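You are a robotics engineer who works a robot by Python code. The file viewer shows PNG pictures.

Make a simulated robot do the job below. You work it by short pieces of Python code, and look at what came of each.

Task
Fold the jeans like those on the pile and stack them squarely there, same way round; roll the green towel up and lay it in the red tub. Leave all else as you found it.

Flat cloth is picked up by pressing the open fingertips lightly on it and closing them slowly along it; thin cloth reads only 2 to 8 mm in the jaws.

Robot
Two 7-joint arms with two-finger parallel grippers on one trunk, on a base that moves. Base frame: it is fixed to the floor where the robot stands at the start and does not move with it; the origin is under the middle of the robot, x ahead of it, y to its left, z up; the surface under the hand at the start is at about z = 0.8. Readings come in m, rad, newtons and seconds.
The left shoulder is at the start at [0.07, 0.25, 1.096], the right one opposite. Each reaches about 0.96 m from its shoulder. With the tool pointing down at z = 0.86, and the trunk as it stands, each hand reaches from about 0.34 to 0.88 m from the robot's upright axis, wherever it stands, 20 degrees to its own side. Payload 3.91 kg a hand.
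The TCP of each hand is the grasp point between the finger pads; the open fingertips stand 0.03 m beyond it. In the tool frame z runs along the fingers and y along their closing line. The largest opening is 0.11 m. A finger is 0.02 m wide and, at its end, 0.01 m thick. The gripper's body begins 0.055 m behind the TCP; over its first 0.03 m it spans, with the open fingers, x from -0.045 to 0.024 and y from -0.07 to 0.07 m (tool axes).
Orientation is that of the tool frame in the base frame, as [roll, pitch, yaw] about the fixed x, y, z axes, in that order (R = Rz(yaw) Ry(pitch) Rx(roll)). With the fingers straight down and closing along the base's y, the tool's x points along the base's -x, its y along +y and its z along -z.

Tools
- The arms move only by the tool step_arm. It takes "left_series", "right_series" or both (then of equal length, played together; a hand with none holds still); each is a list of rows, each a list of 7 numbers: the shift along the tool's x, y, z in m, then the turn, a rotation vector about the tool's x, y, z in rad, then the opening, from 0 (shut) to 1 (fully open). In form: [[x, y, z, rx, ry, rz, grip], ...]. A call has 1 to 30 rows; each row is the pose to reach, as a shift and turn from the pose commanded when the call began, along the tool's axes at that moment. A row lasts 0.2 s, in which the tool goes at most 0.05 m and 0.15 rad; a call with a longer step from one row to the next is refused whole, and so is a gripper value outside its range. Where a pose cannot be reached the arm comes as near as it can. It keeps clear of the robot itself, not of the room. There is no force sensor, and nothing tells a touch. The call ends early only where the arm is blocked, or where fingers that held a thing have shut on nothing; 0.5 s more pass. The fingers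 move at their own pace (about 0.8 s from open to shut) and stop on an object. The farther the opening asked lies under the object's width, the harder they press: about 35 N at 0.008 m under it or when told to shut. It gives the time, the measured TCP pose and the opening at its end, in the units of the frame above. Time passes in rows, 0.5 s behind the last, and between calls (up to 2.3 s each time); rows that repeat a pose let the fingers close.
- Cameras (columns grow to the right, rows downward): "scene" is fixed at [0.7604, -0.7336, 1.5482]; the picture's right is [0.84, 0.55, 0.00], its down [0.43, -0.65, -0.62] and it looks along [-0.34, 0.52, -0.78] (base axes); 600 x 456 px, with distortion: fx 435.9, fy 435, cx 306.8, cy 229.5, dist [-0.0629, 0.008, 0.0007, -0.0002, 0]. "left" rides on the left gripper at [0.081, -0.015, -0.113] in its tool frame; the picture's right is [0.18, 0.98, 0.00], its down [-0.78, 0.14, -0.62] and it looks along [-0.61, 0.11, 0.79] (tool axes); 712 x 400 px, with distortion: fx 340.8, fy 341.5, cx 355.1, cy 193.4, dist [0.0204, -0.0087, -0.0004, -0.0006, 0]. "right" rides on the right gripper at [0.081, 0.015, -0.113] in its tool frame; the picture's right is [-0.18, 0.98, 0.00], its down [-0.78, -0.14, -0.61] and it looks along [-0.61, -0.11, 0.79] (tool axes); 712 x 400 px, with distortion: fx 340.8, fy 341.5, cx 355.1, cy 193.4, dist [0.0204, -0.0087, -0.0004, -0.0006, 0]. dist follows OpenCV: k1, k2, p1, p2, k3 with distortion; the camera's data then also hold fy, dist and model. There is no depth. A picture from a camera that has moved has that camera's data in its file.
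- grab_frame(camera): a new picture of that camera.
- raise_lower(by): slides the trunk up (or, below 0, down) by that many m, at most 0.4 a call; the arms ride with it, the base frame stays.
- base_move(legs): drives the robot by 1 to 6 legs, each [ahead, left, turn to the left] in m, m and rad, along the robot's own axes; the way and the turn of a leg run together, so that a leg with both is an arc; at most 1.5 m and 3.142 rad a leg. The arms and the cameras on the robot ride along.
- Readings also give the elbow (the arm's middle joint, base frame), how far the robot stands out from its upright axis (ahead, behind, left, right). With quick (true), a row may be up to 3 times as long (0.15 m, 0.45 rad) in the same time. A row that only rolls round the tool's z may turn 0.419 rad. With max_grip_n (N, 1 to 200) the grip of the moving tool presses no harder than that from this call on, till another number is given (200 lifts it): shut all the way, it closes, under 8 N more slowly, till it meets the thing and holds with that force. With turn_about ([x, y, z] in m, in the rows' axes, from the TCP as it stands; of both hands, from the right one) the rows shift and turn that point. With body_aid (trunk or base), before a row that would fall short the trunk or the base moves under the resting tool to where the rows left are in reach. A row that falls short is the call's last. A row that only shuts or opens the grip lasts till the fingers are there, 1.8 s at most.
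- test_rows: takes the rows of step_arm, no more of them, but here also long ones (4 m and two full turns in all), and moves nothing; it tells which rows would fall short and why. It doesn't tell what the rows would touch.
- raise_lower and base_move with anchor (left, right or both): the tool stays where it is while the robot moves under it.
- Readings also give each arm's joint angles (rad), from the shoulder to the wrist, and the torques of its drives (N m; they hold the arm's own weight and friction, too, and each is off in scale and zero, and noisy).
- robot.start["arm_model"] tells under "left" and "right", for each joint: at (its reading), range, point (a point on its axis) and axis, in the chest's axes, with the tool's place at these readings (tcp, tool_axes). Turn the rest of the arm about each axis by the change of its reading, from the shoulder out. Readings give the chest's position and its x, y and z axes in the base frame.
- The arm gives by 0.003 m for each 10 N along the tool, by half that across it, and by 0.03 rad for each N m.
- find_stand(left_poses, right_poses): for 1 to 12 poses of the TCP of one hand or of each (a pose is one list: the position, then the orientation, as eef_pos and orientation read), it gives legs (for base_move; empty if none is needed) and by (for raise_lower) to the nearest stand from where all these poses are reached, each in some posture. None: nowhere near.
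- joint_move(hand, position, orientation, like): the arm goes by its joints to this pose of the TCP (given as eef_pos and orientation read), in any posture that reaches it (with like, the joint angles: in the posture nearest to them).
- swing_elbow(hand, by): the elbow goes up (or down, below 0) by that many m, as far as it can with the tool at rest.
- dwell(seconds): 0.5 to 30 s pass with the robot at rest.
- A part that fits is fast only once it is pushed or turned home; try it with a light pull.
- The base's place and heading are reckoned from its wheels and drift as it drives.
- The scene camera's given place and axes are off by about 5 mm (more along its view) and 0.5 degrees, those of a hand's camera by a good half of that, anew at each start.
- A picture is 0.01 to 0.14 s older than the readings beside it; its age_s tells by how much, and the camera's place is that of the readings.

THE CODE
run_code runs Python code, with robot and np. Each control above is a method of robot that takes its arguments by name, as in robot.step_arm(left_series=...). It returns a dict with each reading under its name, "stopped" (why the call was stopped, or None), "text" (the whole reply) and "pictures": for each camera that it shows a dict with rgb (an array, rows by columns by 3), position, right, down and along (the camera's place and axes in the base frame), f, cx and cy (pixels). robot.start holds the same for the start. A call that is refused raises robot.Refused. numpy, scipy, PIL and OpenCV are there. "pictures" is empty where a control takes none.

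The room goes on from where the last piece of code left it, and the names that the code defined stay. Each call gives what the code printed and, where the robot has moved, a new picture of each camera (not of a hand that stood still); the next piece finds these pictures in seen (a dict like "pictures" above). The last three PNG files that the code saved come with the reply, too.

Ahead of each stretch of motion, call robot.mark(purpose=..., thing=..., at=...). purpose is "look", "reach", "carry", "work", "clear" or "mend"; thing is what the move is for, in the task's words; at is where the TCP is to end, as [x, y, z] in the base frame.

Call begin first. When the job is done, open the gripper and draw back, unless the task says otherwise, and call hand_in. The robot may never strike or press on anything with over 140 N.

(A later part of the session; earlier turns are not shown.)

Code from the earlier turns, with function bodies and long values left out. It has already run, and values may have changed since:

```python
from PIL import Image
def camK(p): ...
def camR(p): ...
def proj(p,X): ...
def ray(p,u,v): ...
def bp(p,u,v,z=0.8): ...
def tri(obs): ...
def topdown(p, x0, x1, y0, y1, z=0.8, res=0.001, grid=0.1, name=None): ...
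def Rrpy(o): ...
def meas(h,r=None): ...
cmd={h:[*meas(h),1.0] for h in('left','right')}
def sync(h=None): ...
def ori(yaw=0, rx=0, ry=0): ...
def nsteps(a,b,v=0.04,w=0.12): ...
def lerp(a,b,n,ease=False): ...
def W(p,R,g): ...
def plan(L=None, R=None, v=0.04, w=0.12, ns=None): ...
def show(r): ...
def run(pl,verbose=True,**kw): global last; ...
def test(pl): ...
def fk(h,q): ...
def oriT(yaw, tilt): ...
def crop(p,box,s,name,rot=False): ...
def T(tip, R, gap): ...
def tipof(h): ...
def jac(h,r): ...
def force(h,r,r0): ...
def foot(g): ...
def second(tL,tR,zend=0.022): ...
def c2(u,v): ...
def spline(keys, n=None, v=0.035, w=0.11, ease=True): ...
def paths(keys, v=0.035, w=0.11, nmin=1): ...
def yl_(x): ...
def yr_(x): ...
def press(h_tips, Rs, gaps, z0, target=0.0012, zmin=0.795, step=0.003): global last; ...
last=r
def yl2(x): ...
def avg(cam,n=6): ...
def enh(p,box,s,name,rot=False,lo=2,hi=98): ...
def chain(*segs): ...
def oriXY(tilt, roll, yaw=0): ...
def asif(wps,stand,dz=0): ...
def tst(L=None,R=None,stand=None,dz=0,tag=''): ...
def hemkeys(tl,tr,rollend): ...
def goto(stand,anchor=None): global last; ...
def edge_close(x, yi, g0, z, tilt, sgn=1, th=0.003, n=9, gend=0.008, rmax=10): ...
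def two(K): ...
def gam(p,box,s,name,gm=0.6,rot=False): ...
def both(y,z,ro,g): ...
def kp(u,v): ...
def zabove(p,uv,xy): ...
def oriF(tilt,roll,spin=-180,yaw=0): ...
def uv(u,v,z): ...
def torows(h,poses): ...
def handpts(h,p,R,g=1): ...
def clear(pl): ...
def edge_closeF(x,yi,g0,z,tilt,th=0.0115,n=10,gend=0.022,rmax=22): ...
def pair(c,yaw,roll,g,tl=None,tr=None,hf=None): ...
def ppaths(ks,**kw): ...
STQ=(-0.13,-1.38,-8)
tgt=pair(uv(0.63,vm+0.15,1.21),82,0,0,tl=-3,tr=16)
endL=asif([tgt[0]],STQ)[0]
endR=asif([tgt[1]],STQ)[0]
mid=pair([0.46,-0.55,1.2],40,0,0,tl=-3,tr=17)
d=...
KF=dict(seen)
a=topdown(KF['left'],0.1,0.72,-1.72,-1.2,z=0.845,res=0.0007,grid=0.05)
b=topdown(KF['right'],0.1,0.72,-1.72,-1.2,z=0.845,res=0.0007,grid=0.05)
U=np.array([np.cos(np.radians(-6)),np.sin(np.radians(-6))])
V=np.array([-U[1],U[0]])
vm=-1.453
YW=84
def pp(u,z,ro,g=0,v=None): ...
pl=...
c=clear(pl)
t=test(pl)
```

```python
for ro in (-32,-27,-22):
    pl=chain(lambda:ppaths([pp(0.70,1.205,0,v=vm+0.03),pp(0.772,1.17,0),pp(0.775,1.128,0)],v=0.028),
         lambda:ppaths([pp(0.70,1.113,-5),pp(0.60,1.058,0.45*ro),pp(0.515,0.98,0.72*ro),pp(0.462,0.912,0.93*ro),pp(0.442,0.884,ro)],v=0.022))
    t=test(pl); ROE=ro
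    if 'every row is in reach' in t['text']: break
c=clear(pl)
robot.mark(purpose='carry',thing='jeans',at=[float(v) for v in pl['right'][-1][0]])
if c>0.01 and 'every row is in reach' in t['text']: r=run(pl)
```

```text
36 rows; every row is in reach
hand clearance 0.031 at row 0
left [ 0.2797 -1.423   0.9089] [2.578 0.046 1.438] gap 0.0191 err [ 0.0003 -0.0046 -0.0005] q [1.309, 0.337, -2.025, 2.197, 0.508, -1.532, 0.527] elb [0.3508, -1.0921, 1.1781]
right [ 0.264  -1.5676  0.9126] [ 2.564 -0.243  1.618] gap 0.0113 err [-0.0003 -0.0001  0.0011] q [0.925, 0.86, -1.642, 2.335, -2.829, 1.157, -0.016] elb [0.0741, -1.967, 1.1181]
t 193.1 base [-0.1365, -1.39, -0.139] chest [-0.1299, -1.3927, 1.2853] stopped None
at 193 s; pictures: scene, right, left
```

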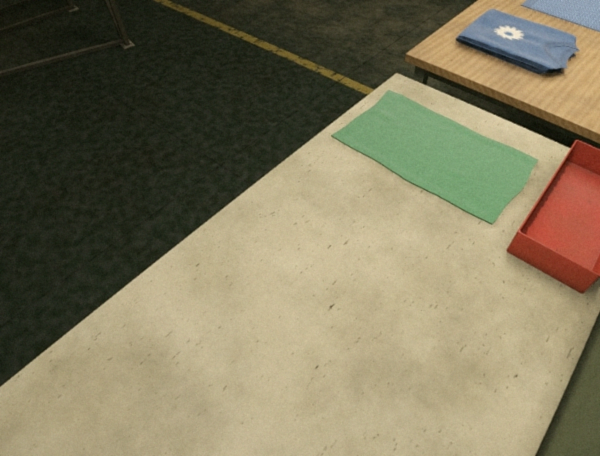

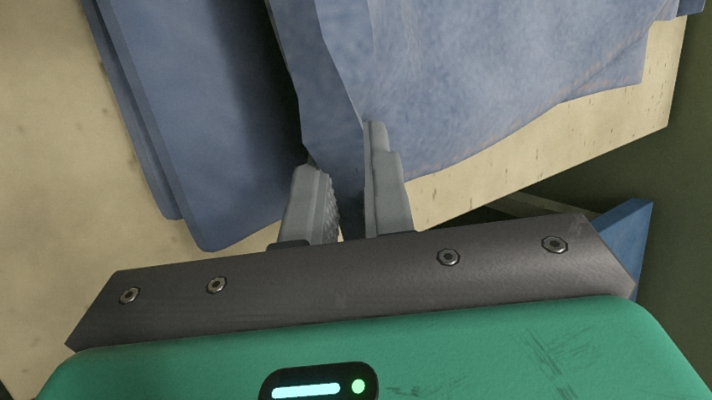

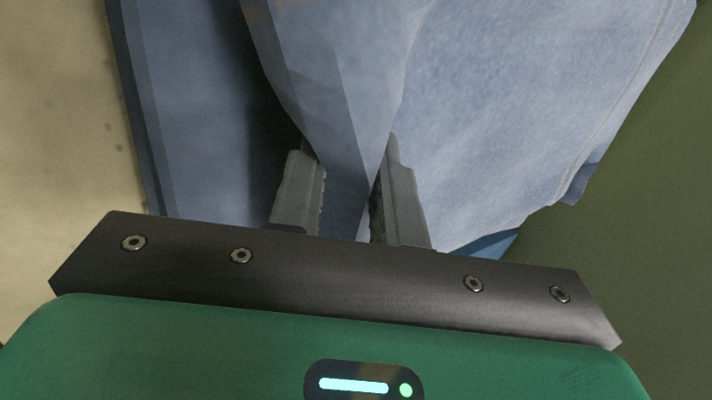

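```python
KG={c:avg(c,3) for c in('left','right')}
gam(KG['left'],(420,0,712,280),5,'a.png',0.8); gam(KG['right'],(400,0,712,230),5,'b.png',0.8)
def UV(X): return np.round([X[:2]@U,X[:2]@V,X[2]],3)
for z in (0.85,0.86,0.87,0.88):
    print(z,'R knee corner',UV(bp(KG['right'],642,83,z)),'R pile near corner',UV(bp(KG['right'],210,251,z)),'L band corner',UV(bp(KG['left'],573,204,z)),'L band left',UV(bp(KG['left'],696,8,z)))
print('table corner',UV(bp(KG['right'],667,126,0.803)),UV(bp(KF['right'],637,204,0.803)),UV(bp(KF['left'],513,228,0.803)))
```

```text
0.85 R knee corner [ 0.795 -1.558  0.85 ] R pile near corner [ 0.367 -1.565  0.85 ] L band corner [ 0.985 -1.642  0.85 ] L band left [ 0.864 -1.324  0.85 ]
0.86 R knee corner [ 0.772 -1.554  0.86 ] R pile near corner [ 0.367 -1.56   0.86 ] L band corner [ 0.941 -1.618  0.86 ] L band left [ 0.829 -1.323  0.86 ]
0.87 R knee corner [ 0.748 -1.55   0.87 ] R pile near corner [ 0.368 -1.556  0.87 ] L band corner [ 0.897 -1.594  0.87 ] L band left [ 0.793 -1.321  0.87 ]
0.88 R knee corner [ 0.725 -1.546  0.88 ] R pile near corner [ 0.368 -1.551  0.88 ] L band corner [ 0.853 -1.57   0.88 ] L band left [ 0.757 -1.319  0.88 ]
table corner [ 0.992 -1.654  0.803] [ 0.997 -1.652  0.803] [ 1.011 -1.667  0.803]
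at 193 s; pictures: a.png, b.png
```

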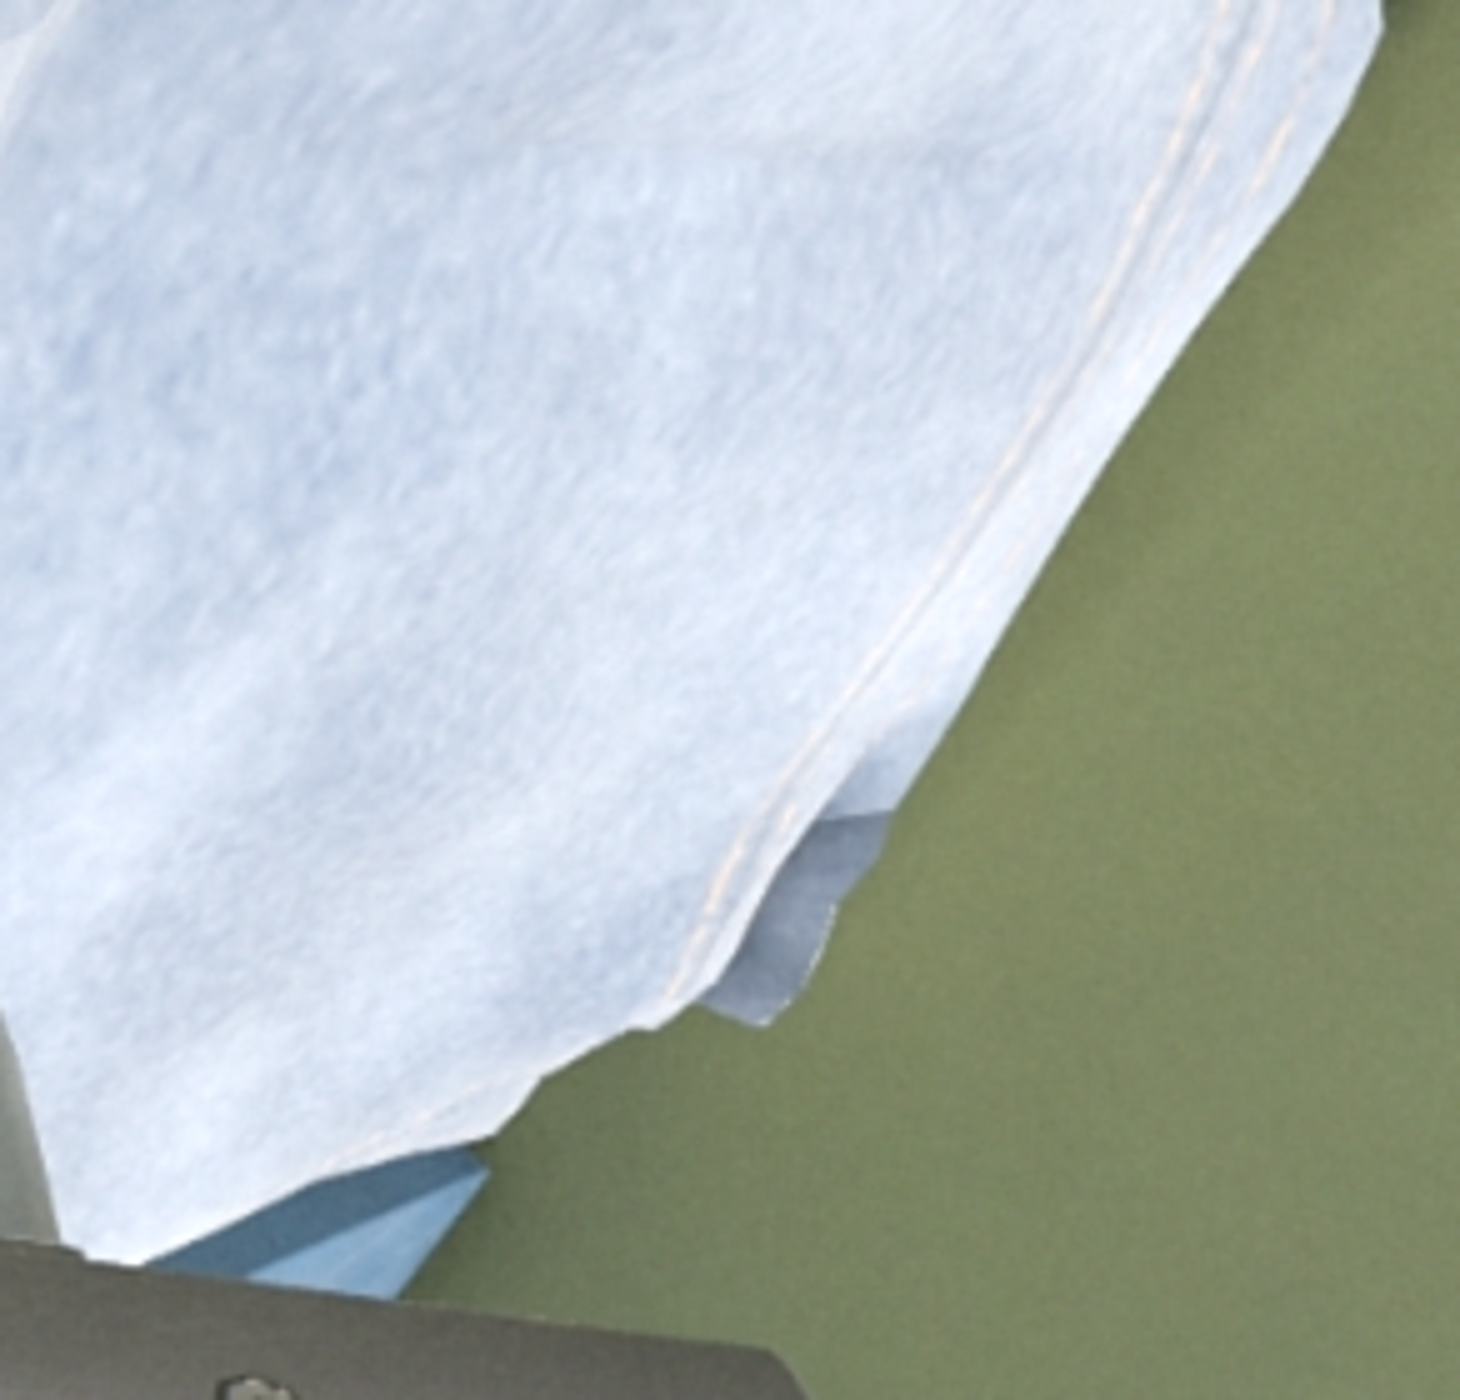

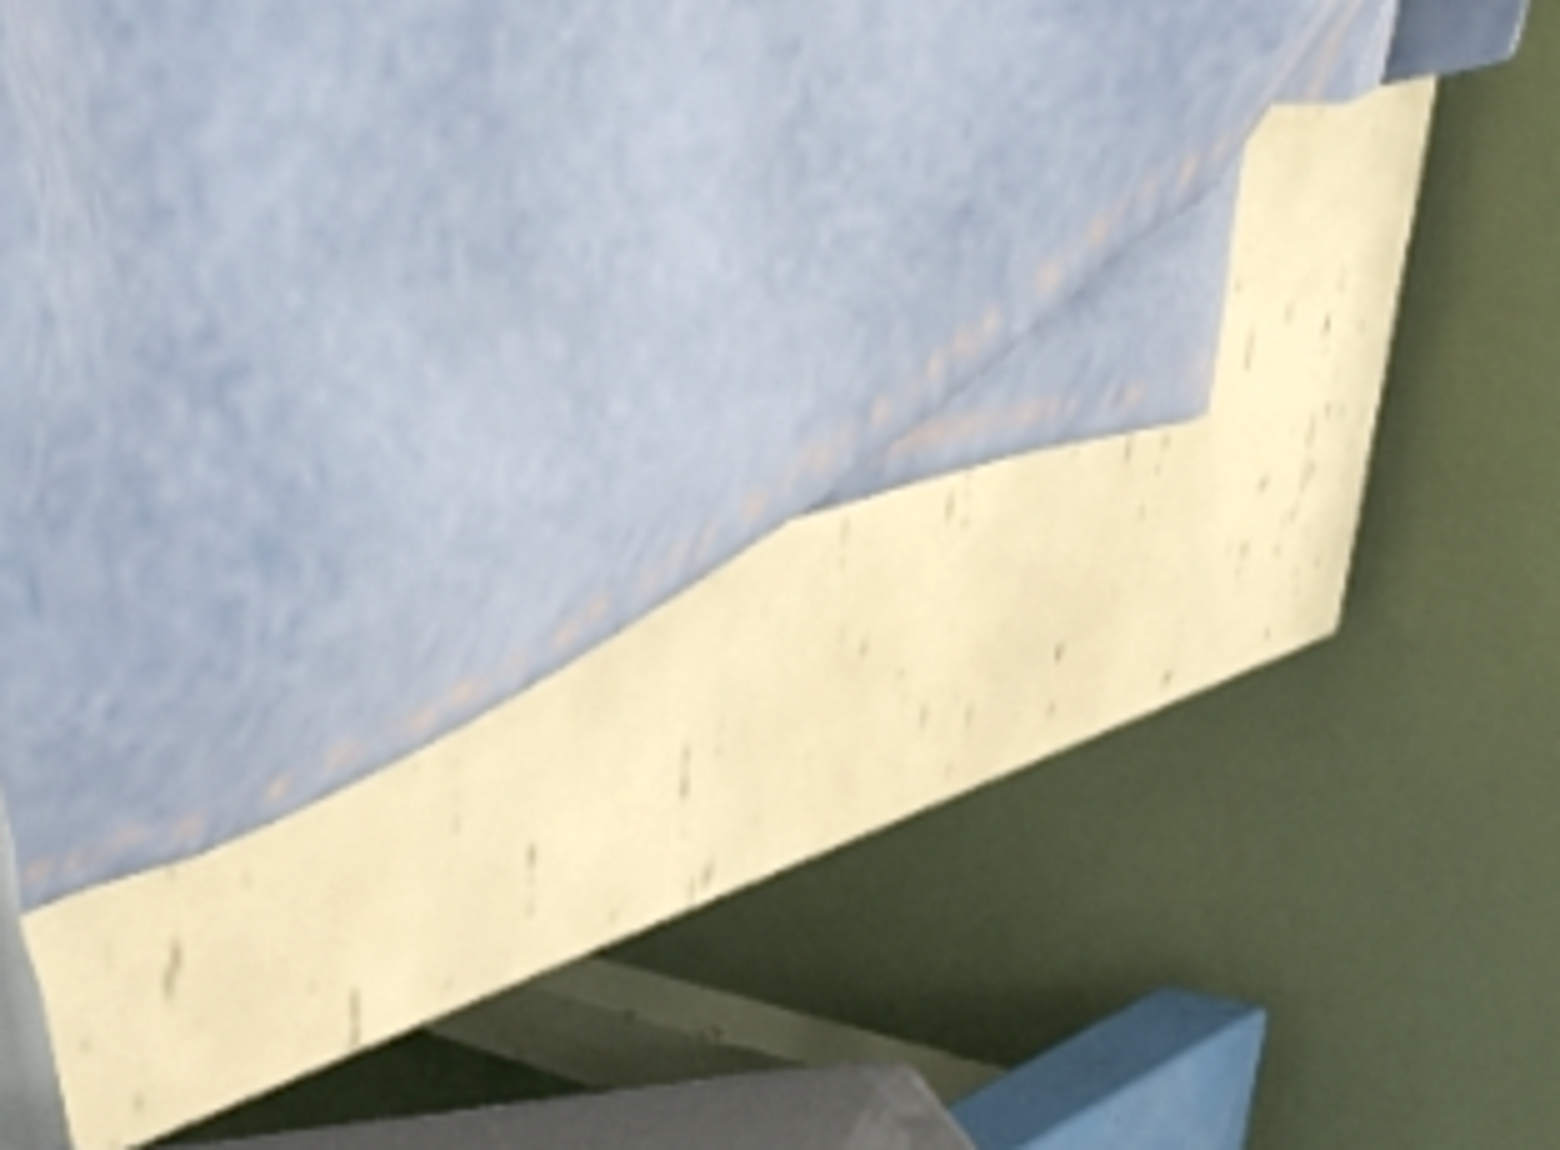

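```python
for nm,l,r_ in [('band corner',(573.4,204.6),(702.5,11)),('band base',(560,200.5),(676.5,16.5)),('knee corner',(519,227),(642,82.5)),('blue table corner',(518,234),(653.5,202))]:
    X,e=tri([(KG['left'],*l),(KG['right'],*r_)]); print(nm,UV(X),e)
for h in cmd: print(h,UV(tipof(h)))
```

```text
band corner [ 0.721 -1.498  0.912] [array([1.3, 0.4]), array([-2.3,  0.7])]
band base [ 0.712 -1.498  0.901] [array([0.8, 0.2]), array([-1.4,  0.4])]
knee corner [ 0.691 -1.541  0.892] [array([2.5, 0.8]), array([-4.4,  1. ])]
blue table corner [ 0.992 -1.776  0.802] [array([-0.5, -0.2]), array([ 1. , -0.1])]
left [ 0.443 -1.388  0.884]
right [ 0.442 -1.523  0.888]
at 193 s; pictures: none, as the robot has not moved
```

```python
robot.mark(purpose='clear',thing='jeans',at=[0.40,-1.36,1.15])
pl=chain(lambda:ppaths([pp(0.434,0.884,-27,0.05)],v=0.015,nmin=3),
         lambda:ppaths([pp(0.395,0.892,-8,0.07),pp(0.352,0.895,2,0.08),pp(0.335,0.94,0,0.09),pp(0.42,1.05,0,0.11,v=vm+0.08),pp(0.54,1.12,0,0.11,v=vm+0.19)],v=0.03))
c=clear(pl); t=test(pl)
if c>0.01 and 'every row is in reach' in t['text']: r=run(pl)
KH={c:avg(c,3) for c in('left','right')}
a=topdown(KH['left'],0.1,0.72,-1.72,-1.2,z=0.875,res=0.0007,grid=0.05)
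b=topdown(KH['right'],0.1,0.72,-1.72,-1.2,z=0.875,res=0.0007,grid=0.05)
Image.fromarray(np.hstack([a,b])).save('a.png')
```

```text
hand clearance 0.033 at row 8
23 rows; every row is in reach
left [ 0.4117 -1.2423  1.1501] [3.142 0.056 1.464] gap 0.1096 err [-0.0008 -0.001   0.0001] q [1.679, 0.915, -1.539, 2.009, 1.7, -1.595, -0.433] elb [0.27, -0.8891, 1.3109]
right [ 0.3964 -1.3919  1.152 ] [-3.14  -0.285  1.462] gap 0.11 err [-0.0004 -0.0015  0.0002] q [1.491, 0.264, -1.337, 1.73, -1.574, 1.511, -0.152] elb [0.2729, -1.789, 1.2561]
t 198.4 base [-0.1365, -1.39, -0.139] chest [-0.1296, -1.3908, 1.2825] stopped None
at 198 s; pictures: scene, right, left, a.png
```

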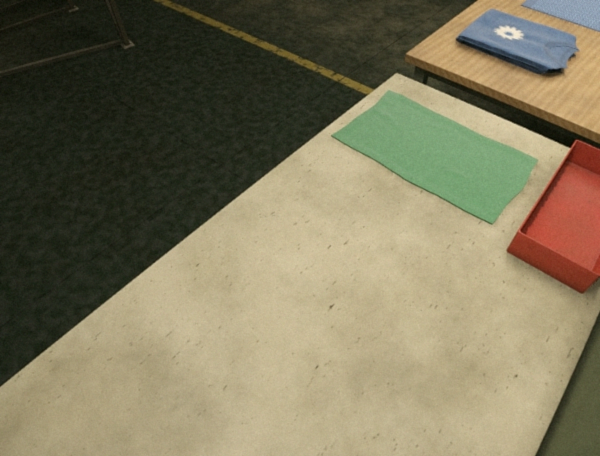

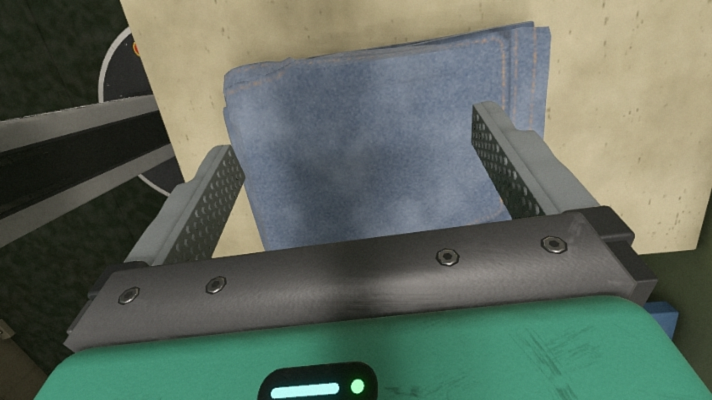

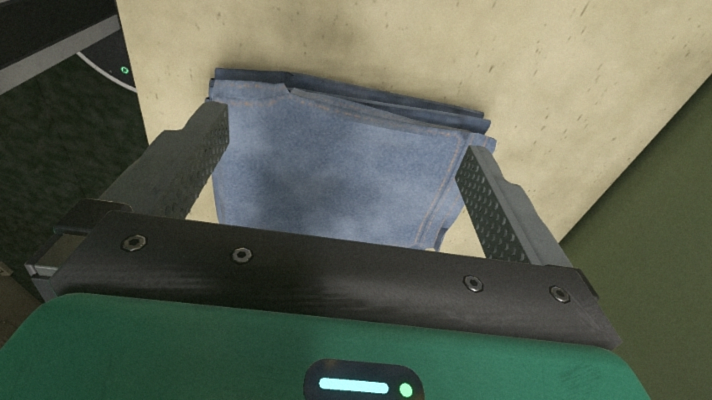

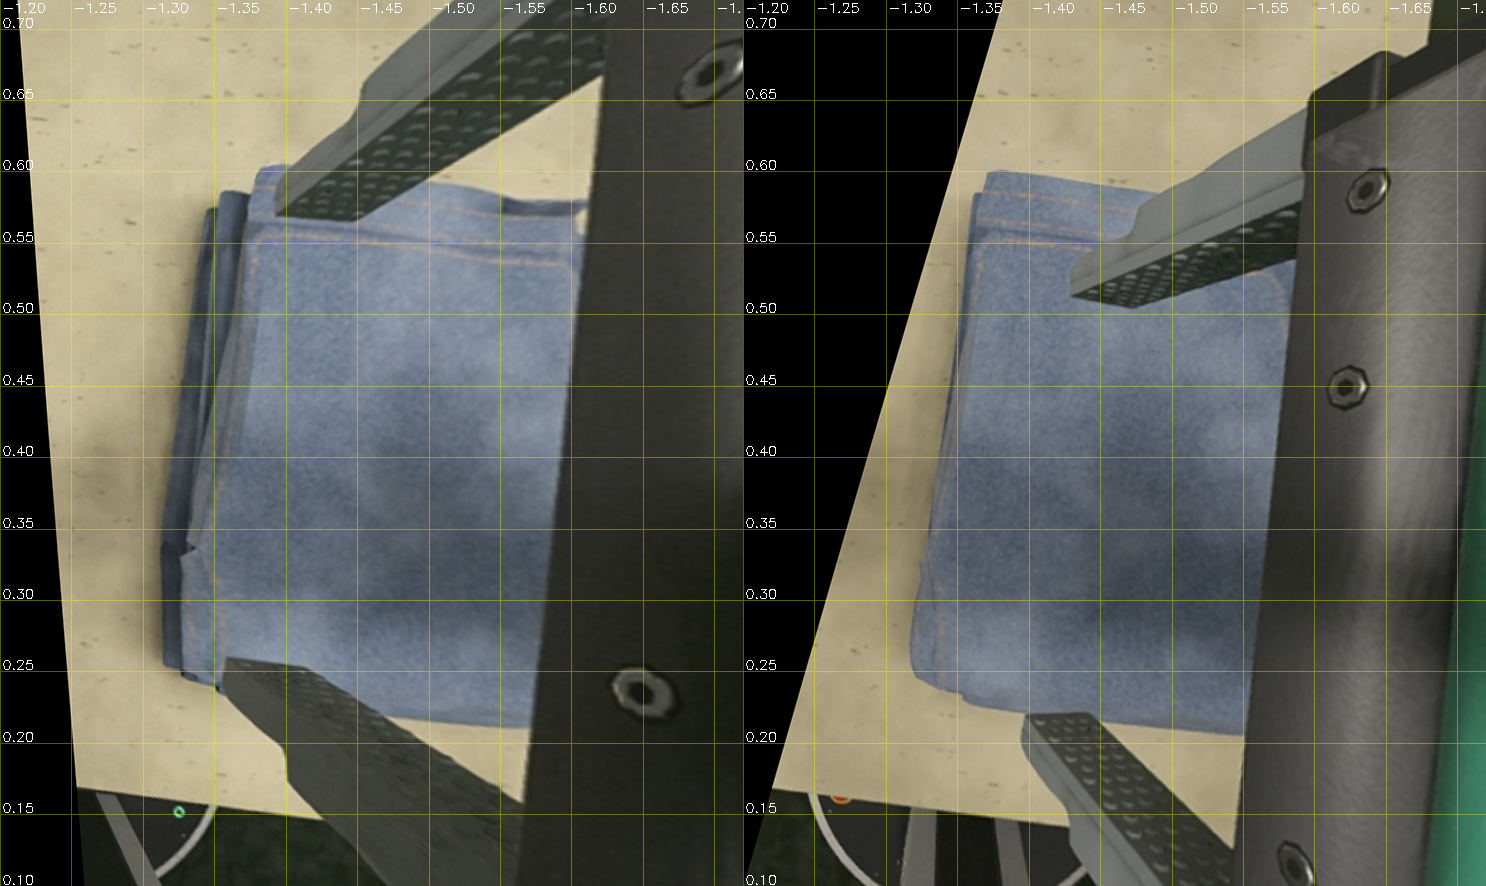

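```python
g=avg('scene',4); SG=g
C=[bp(g,*uv_,0.807) for uv_ in [(389,91),(332,135),(493,222.5),(538,160)]]
print('towel',np.round(C,3))
for nm,uv_ in dict(rim_near_left=(576.5,139.5),rim_near_right=(519,232),base_near_right=(507,250),base_far_right=(584,293)).items():
    print(nm,[np.round(bp(g,*uv_,z),3) for z in (0.803,0.87,0.88)])
b=bp(g,507,250,0.803); print('rim height',zabove(g,(519,232),b[:2]))
TU=np.array([np.cos(np.radians(-8)),np.sin(np.radians(-8))]); TV=np.array([-TU[1],TU[0]])
T0=(C[0][:2]+C[1][:2])/2
def tw(a,b,z): return [*(T0+a*TU+b*TV),z]
def tpair(a,z,tilt,g,hf=0.08,b=0,tl=-4,tr=8,yaw=82,spinR=-180,spinL=-180):
    # tilt>0: fingers point away from the robot
    return T(tw(a,b+hf,z),oriF(tl,-tilt,spinL,yaw),g),T(tw(a,b-hf,z),oriF(tr,-tilt,spinR,yaw),g)
for D in (0.28,0.36):
  for dz in (0.0,0.1,0.2):
    st=(*(T0-D*TU),-8)
    ks=[tpair(0.05,0.95,0,0.08),tpair(0.05,0.83,25,0.08),tpair(0.05,0.83,40,0.08),tpair(0.05,0.83,55,0.08),tpair(0.09,0.84,0,0.02),tpair(0.12,0.84,-30,0.02),tpair(0.13,0.84,-45,0.02),tpair(0.13,0.84,-55,0.02),tpair(0.13,0.84,0,0.08),tpair(0.13,0.83,40,0.08),tpair(0.13,0.83,55,0.08)]
    tst([k[0] for k in ks],[k[1] for k in ks],st,dz,tag='D %.2f'%D)
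```

```text
towel [[0.353 0.337 0.807]
 [0.317 0.069 0.807]
 [0.774 0.007 0.807]
 [0.807 0.277 0.807]]
rim_near_left [array([0.876, 0.429, 0.803]), array([0.866, 0.324, 0.87 ]), array([0.864, 0.309, 0.88 ])]
rim_near_right [array([0.832, 0.017, 0.803]), array([ 0.826, -0.051,  0.87 ]), array([ 0.825, -0.061,  0.88 ])]
base_near_right [array([ 0.824, -0.047,  0.803]), array([ 0.818, -0.109,  0.87 ]), array([ 0.817, -0.118,  0.88 ])]
base_far_right [array([ 0.991, -0.067,  0.803]), array([ 0.97 , -0.127,  0.87 ]), array([ 0.967, -0.136,  0.88 ])]
rim height [ 0.826 -0.047  0.867]
D 0.28 (np.float64(0.05766923268913293), np.float64(0.24202914964248007), -8) 0.0 : right hand would fall short: row 3, 4, 5, 10, 11 (row 3: joint 3, 5 at its end (1 is at the shoulder); short by 0.006 m and 0.192 rad; another posture of the arm reaches the last pose; with body_aid the robot looks for a place from which the rows are in reach)
D 0.28 (np.float64(0.05766923268913293), np.float64(0.24202914964248007), -8) 0.1 : right hand would fall short: row 2, 3, 4, 5, 10, 11 (row 2: joint 5 at its end (1 is at the shoulder); short by 0.026 m and 0.087 rad; another posture of the arm reaches the last pose; with body_aid the robot looks for a place from which the rows are in reach)
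D 0.28 (np.float64(0.05766923268913293), np.float64(0.24202914964248007), -8) 0.2 : right hand would fall short: row 2, 3, 4, 5, 10, 11 (row 2: joint 5 at its end (1 is at the shoulder); short by 0.048 m and 0.157 rad; another posture of the arm reaches the last pose; with body_aid the robot looks for a place from which the rows are in reach)
D 0.36 (np.float64(-0.02155221281019265), np.float64(0.2531629977192853), -8) 0.0 : right hand would fall short: row 3, 4, 5, 11 (row 3: joint 3, 5 at its end (1 is at the shoulder); short by 0.004 m and 0.122 rad; another posture of the arm reaches the last pose; with body_aid the robot looks for a place from which the rows are in reach)
D 0.36 (np.float64(-0.02155221281019265), np.float64(0.2531629977192853), -8) 0.1 : right hand would fall short: row 2, 3, 4, 5, 10, 11 (row 2: joint 5 at its end (1 is at the shoulder); short by 0.005 m and 0.017 rad; another posture of the arm reaches the last pose; with body_aid the robot looks for a place from which the rows are in reach)
D 0.36 (np.float64(-0.02155221281019265), np.float64(0.2531629977192853), -8) 0.2 : left hand would fall short: row 8 (row 8: the arm is stretched; short by 0.005 m and 0.157 rad; another posture of the arm reaches the last pose; with body_aid the robot looks for a place from which the rows are in reach)
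right hand would fall short: row 2, 3, 4, 5, 8, 10, 11 (row 2: joint 5 at its end (1 is at the shoulder); short by 0.023 m and 0.087 rad; another posture of the arm reaches the last pose; with body_aid the robot looks for a place from which the rows are in reach)
at 198 s; pictures: scene
```

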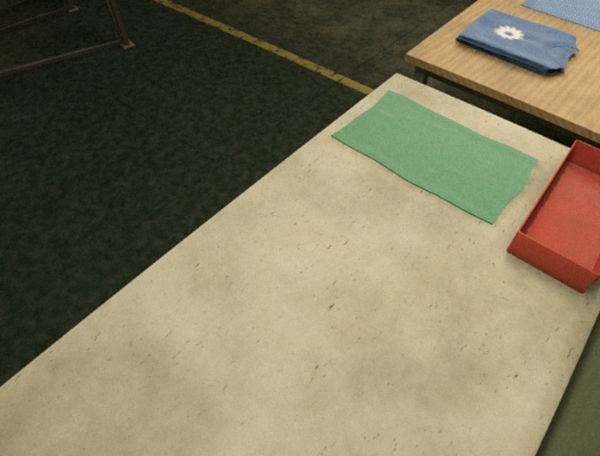

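```python
def tpair(a,z,tilt,g,hf=0.078,b=0,yaw=82):
    return T(tw(a,b+hf,z),oriF(0,-tilt,-180,yaw),g),T(tw(a,b-hf,z),oriF(0,-tilt,0,yaw),g)
STT=(*[float(v) for v in (T0-0.33*TU)],-8)
pre=tpair(0.06,1.02,0,0.11,hf=0.12)
tR=asif([pre[1]],STT)[0]; print(tR[0],tR[1].as_euler('xyz'))
q=list(last['right_joint angles']); like=[1.3,0.6,-1.4,2.2,q[4]+np.pi,-q[5],q[6]]
robot.mark(purpose='reach',thing='green towel',at=[float(v) for v in tR[0]])
r=robot.joint_move(hand='right',position=[float(v) for v in tR[0]],orientation=[float(v) for v in tR[1].as_euler('xyz')],like=like); last=r; sync('right'); show(r)
st=STT
ks=[tpair(0.05,0.95,0,0.08),tpair(0.05,0.83,25,0.08),tpair(0.05,0.83,40,0.08),tpair(0.05,0.83,60,0.08),tpair(0.09,0.84,0,0.02),tpair(0.12,0.84,-30,0.02),tpair(0.13,0.84,-45,0.02),tpair(0.13,0.84,-55,0.02),tpair(0.13,0.84,0,0.08),tpair(0.13,0.83,40,0.08),tpair(0.13,0.83,60,0.08),tpair(0.3,0.86,72,0.11),tpair(0.48,0.86,72,0.11)]
for dz in (0,0.08): tst([k[0] for k in ks],[k[1] for k in ks],st,dz)
```

```text
[ 0.23311213 -1.56287821  1.05      ] [-3.14159265  0.         -1.70979633]
left [ 0.412  -1.2422  1.15  ] [3.142 0.056 1.464] gap 0.1096 err [-0.0005 -0.0009  0.    ] q [1.674, 0.915, -1.543, 2.007, 1.693, -1.592, -0.436] elb [0.27, -0.889, 1.3129]
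right [ 0.2332 -1.5633  1.0499] [ 3.141e+00  2.000e-03 -1.714e+00] gap 0.11 err [0. 0. 0.] q [1.344, 0.688, -1.48, 2.325, 1.401, -1.648, 0.051] elb [0.1752, -1.9291, 1.2161]
t 203.6 base [-0.1365, -1.39, -0.139] chest [-0.13, -1.3911, 1.2856] stopped None
 (0.008155829252054436, 0.24898780469048332, -8) 0 : every row is in reach
 (0.008155829252054436, 0.24898780469048332, -8) 0.08 : every row is in reach
at 204 s; pictures: scene, right
```

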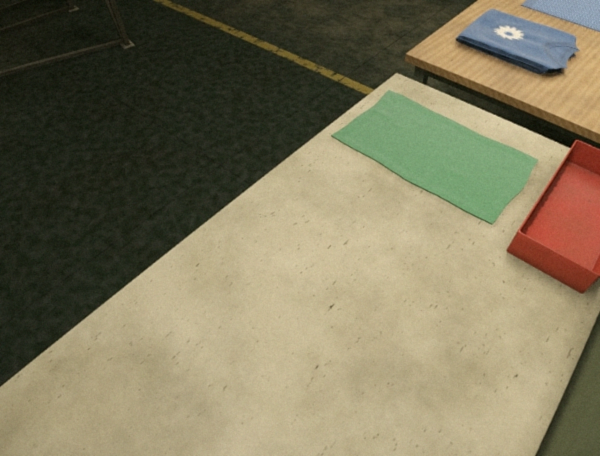

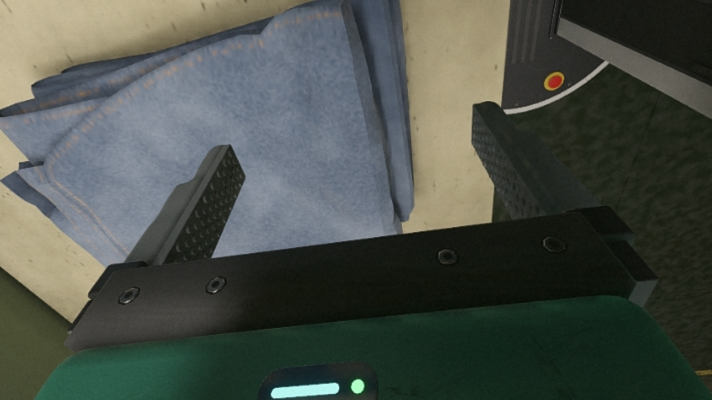

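```python
robot.mark(purpose='reach',thing='green towel',at=tw(0.02,-0.078,0.93))
bx,by,bh=last['robot x, y, heading']; d=np.array([STT[0]-bx,STT[1]-by])
a_,l_=d[0]*np.cos(bh)+d[1]*np.sin(bh),-d[0]*np.sin(bh)+d[1]*np.cos(bh)
r=robot.base_move(legs=[[float(a_/2),float(l_/2),0],[float(a_/2),float(l_/2),0]]); last=r; sync(); show(r)
if not r['stopped']:
    pl=ppaths([tpair(0.02,0.90,0,0.06)],v=0.04)
    c=clear(pl); t=test(pl)
    if c>0.01 and 'every row is in reach' in t['text']: r=run(pl)
gl=avg('left',2); gr=avg('right',2)
a=topdown(gl,0.2,0.65,-0.05,0.45,z=0.807,res=0.0006,grid=0.05)
b=topdown(gr,0.2,0.65,-0.05,0.45,z=0.807,res=0.0006,grid=0.05)
Image.fromarray(np.hstack([a,b])).save('a.png')
```

```text
left [0.5681 0.4127 1.1504] [-3.14   0.052  1.463] gap 0.1096 err [0. 0. 0.] q [1.674, 0.913, -1.543, 2.007, 1.695, -1.593, -0.435] elb [0.4272, 0.7669, 1.3131]
right [0.3888 0.0919 1.049 ] [ 3.141e+00  2.000e-03 -1.714e+00] gap 0.11 err [0. 0. 0.] q [1.342, 0.688, -1.482, 2.327, 1.4, -1.648, 0.051] elb [0.3299, -0.2728, 1.2149]
t 212.1 base [0.0209, 0.2671, -0.143] chest [0.026, 0.2646, 1.2856] stopped None
hand clearance 0.036 at row 9
10 rows; every row is in reach
left [0.3658 0.2773 0.9302] [3.14  0.    1.435] gap 0.0598 err [ 0.0002 -0.0002  0.0002] q [1.286, 0.482, -1.838, 2.264, 1.114, -1.44, 0.284] elb [0.4949, 0.619, 1.1789]
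right [0.3435 0.1241 0.9306] [ 3.14e+00  3.00e-03 -1.71e+00] gap 0.0599 err [-0.0004  0.0011  0.0006] q [1.121, 0.607, -1.676, 2.307, 1.052, -1.555, 0.148] elb [0.325, -0.2459, 1.1371]
t 215.2 base [0.0208, 0.267, -0.143] chest [0.0255, 0.2647, 1.2859] stopped None
at 215 s; pictures: scene, right, left, a.png
```

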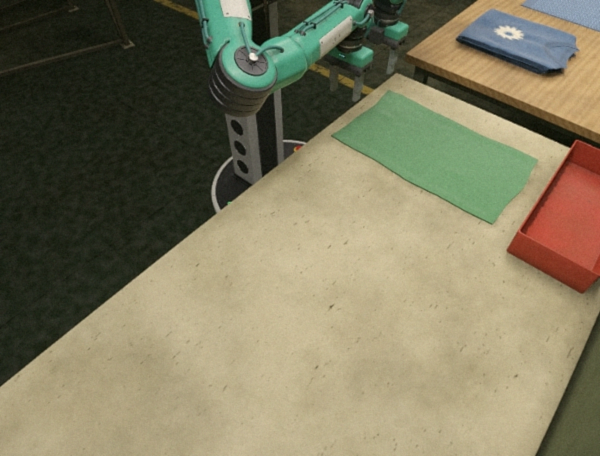

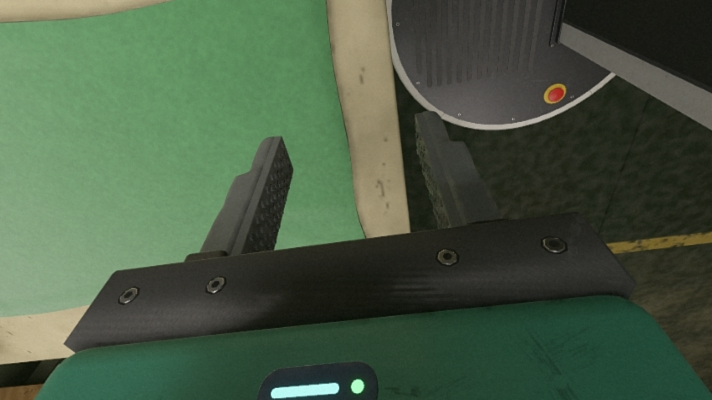

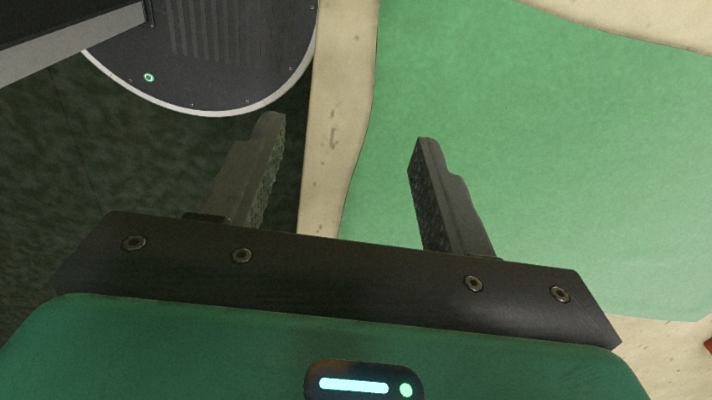

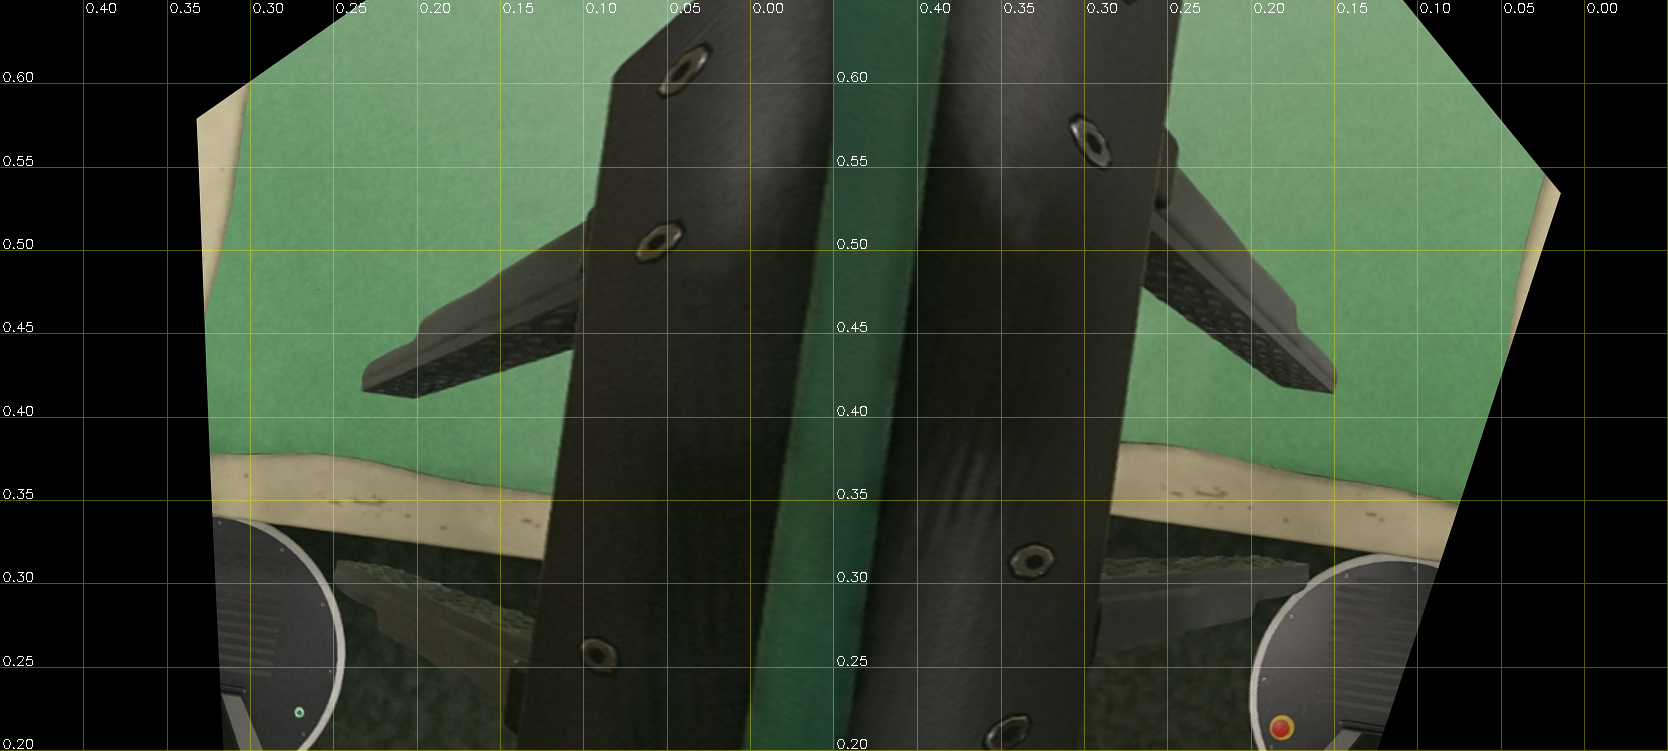

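```python
OFF=np.array([0.029,-0.009]); T0=(C[0][:2]+C[1][:2])/2+OFF
HF=0.076
def tq(a,z,tilt,g,dzr=0.002):
    return T(tw(a+0.002,HF,z),oriF(0,-tilt,-180,82),g),T(tw(a-0.002,-HF,z+dzr),oriF(0,-tilt,0,82),g)
robot.mark(purpose='reach',thing='green towel',at=tw(0.016,-HF,0.835))
ai=0.044; g0=0.056
r=run(ppaths([tq(ai-g0/2,0.85,3.5,g0),tq(ai-g0/2,0.816,3.5,g0)],v=0.03))
k=tq(ai-g0/2,0.8,3.5,g0)
z=press({'left':tw(ai-g0/2+0.002,HF,0)[:2],'right':tw(ai-g0/2-0.002,-HF,0)[:2]},{'left':k[0][1],'right':k[1][1]},{'left':g0,'right':g0},{'left':0.8035,'right':0.8045},target=0.0016)
```

```text
left [0.3906 0.267  0.8457] [3.080e+00 2.000e-03 1.433e+00] gap 0.0567 err [ 0.0001 -0.0001 -0.0002] q [1.175, 0.45, -1.923, 2.089, 0.918, -1.34, 0.229] elb [0.4829, 0.6101, 1.1368]
right [0.3654 0.1182 0.8484] [-3.08   0.    -1.712] gap 0.0556 err [-0.      0.0011  0.0005] q [1.035, 0.6, -1.778, 2.154, 0.848, -1.426, 0.089] elb [0.312, -0.2418, 1.108]
t 216.5 base [0.0209, 0.267, -0.143] chest [0.0257, 0.2646, 1.285] stopped None
0 left cmd 0.8035 tip [0.3918 0.2662 0.8034] give 0.0001 F [-0.4  0.3  0.9]
0 right cmd 0.8045 tip [0.368  0.1176 0.8052] give 0.0002 F [ 1.1  0.5 -0.8]
1 left cmd 0.8005 tip [0.3927 0.2662 0.8019] give 0.0016 F [-0.2  3.   5.4]
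1 right cmd 0.8015 tip [0.3675 0.1178 0.8051] give 0.0031 F [ 0.3 -2.   7.9]
at 217 s; pictures: scene, right, left
```

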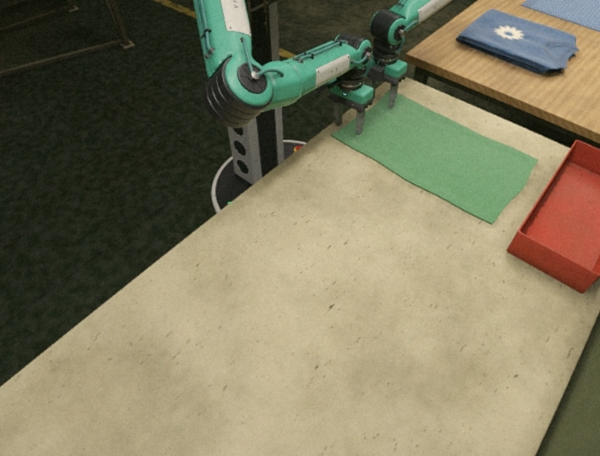

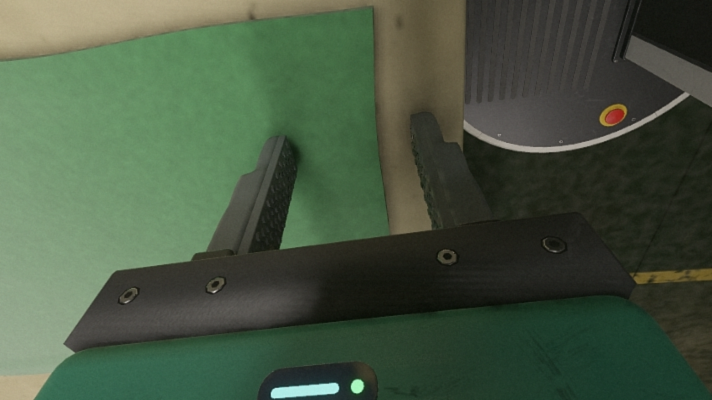

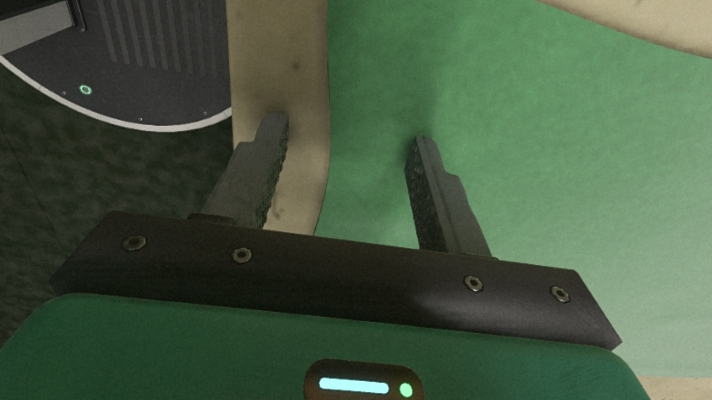

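```python
import time
ps=avg('scene',4); pl_=avg('left',4); pr_=avg('right',4)
Image.fromarray(ps['rgb']).resize((1200,912),Image.BICUBIC).save('s.png')
Image.fromarray(pl_['rgb']).resize((1424,800),Image.BICUBIC).save('l.png')
Image.fromarray(pr_['rgb']).resize((1424,800),Image.BICUBIC).save('r.png')
```

```text
at 217 s; pictures: s.png, l.png, r.png
```

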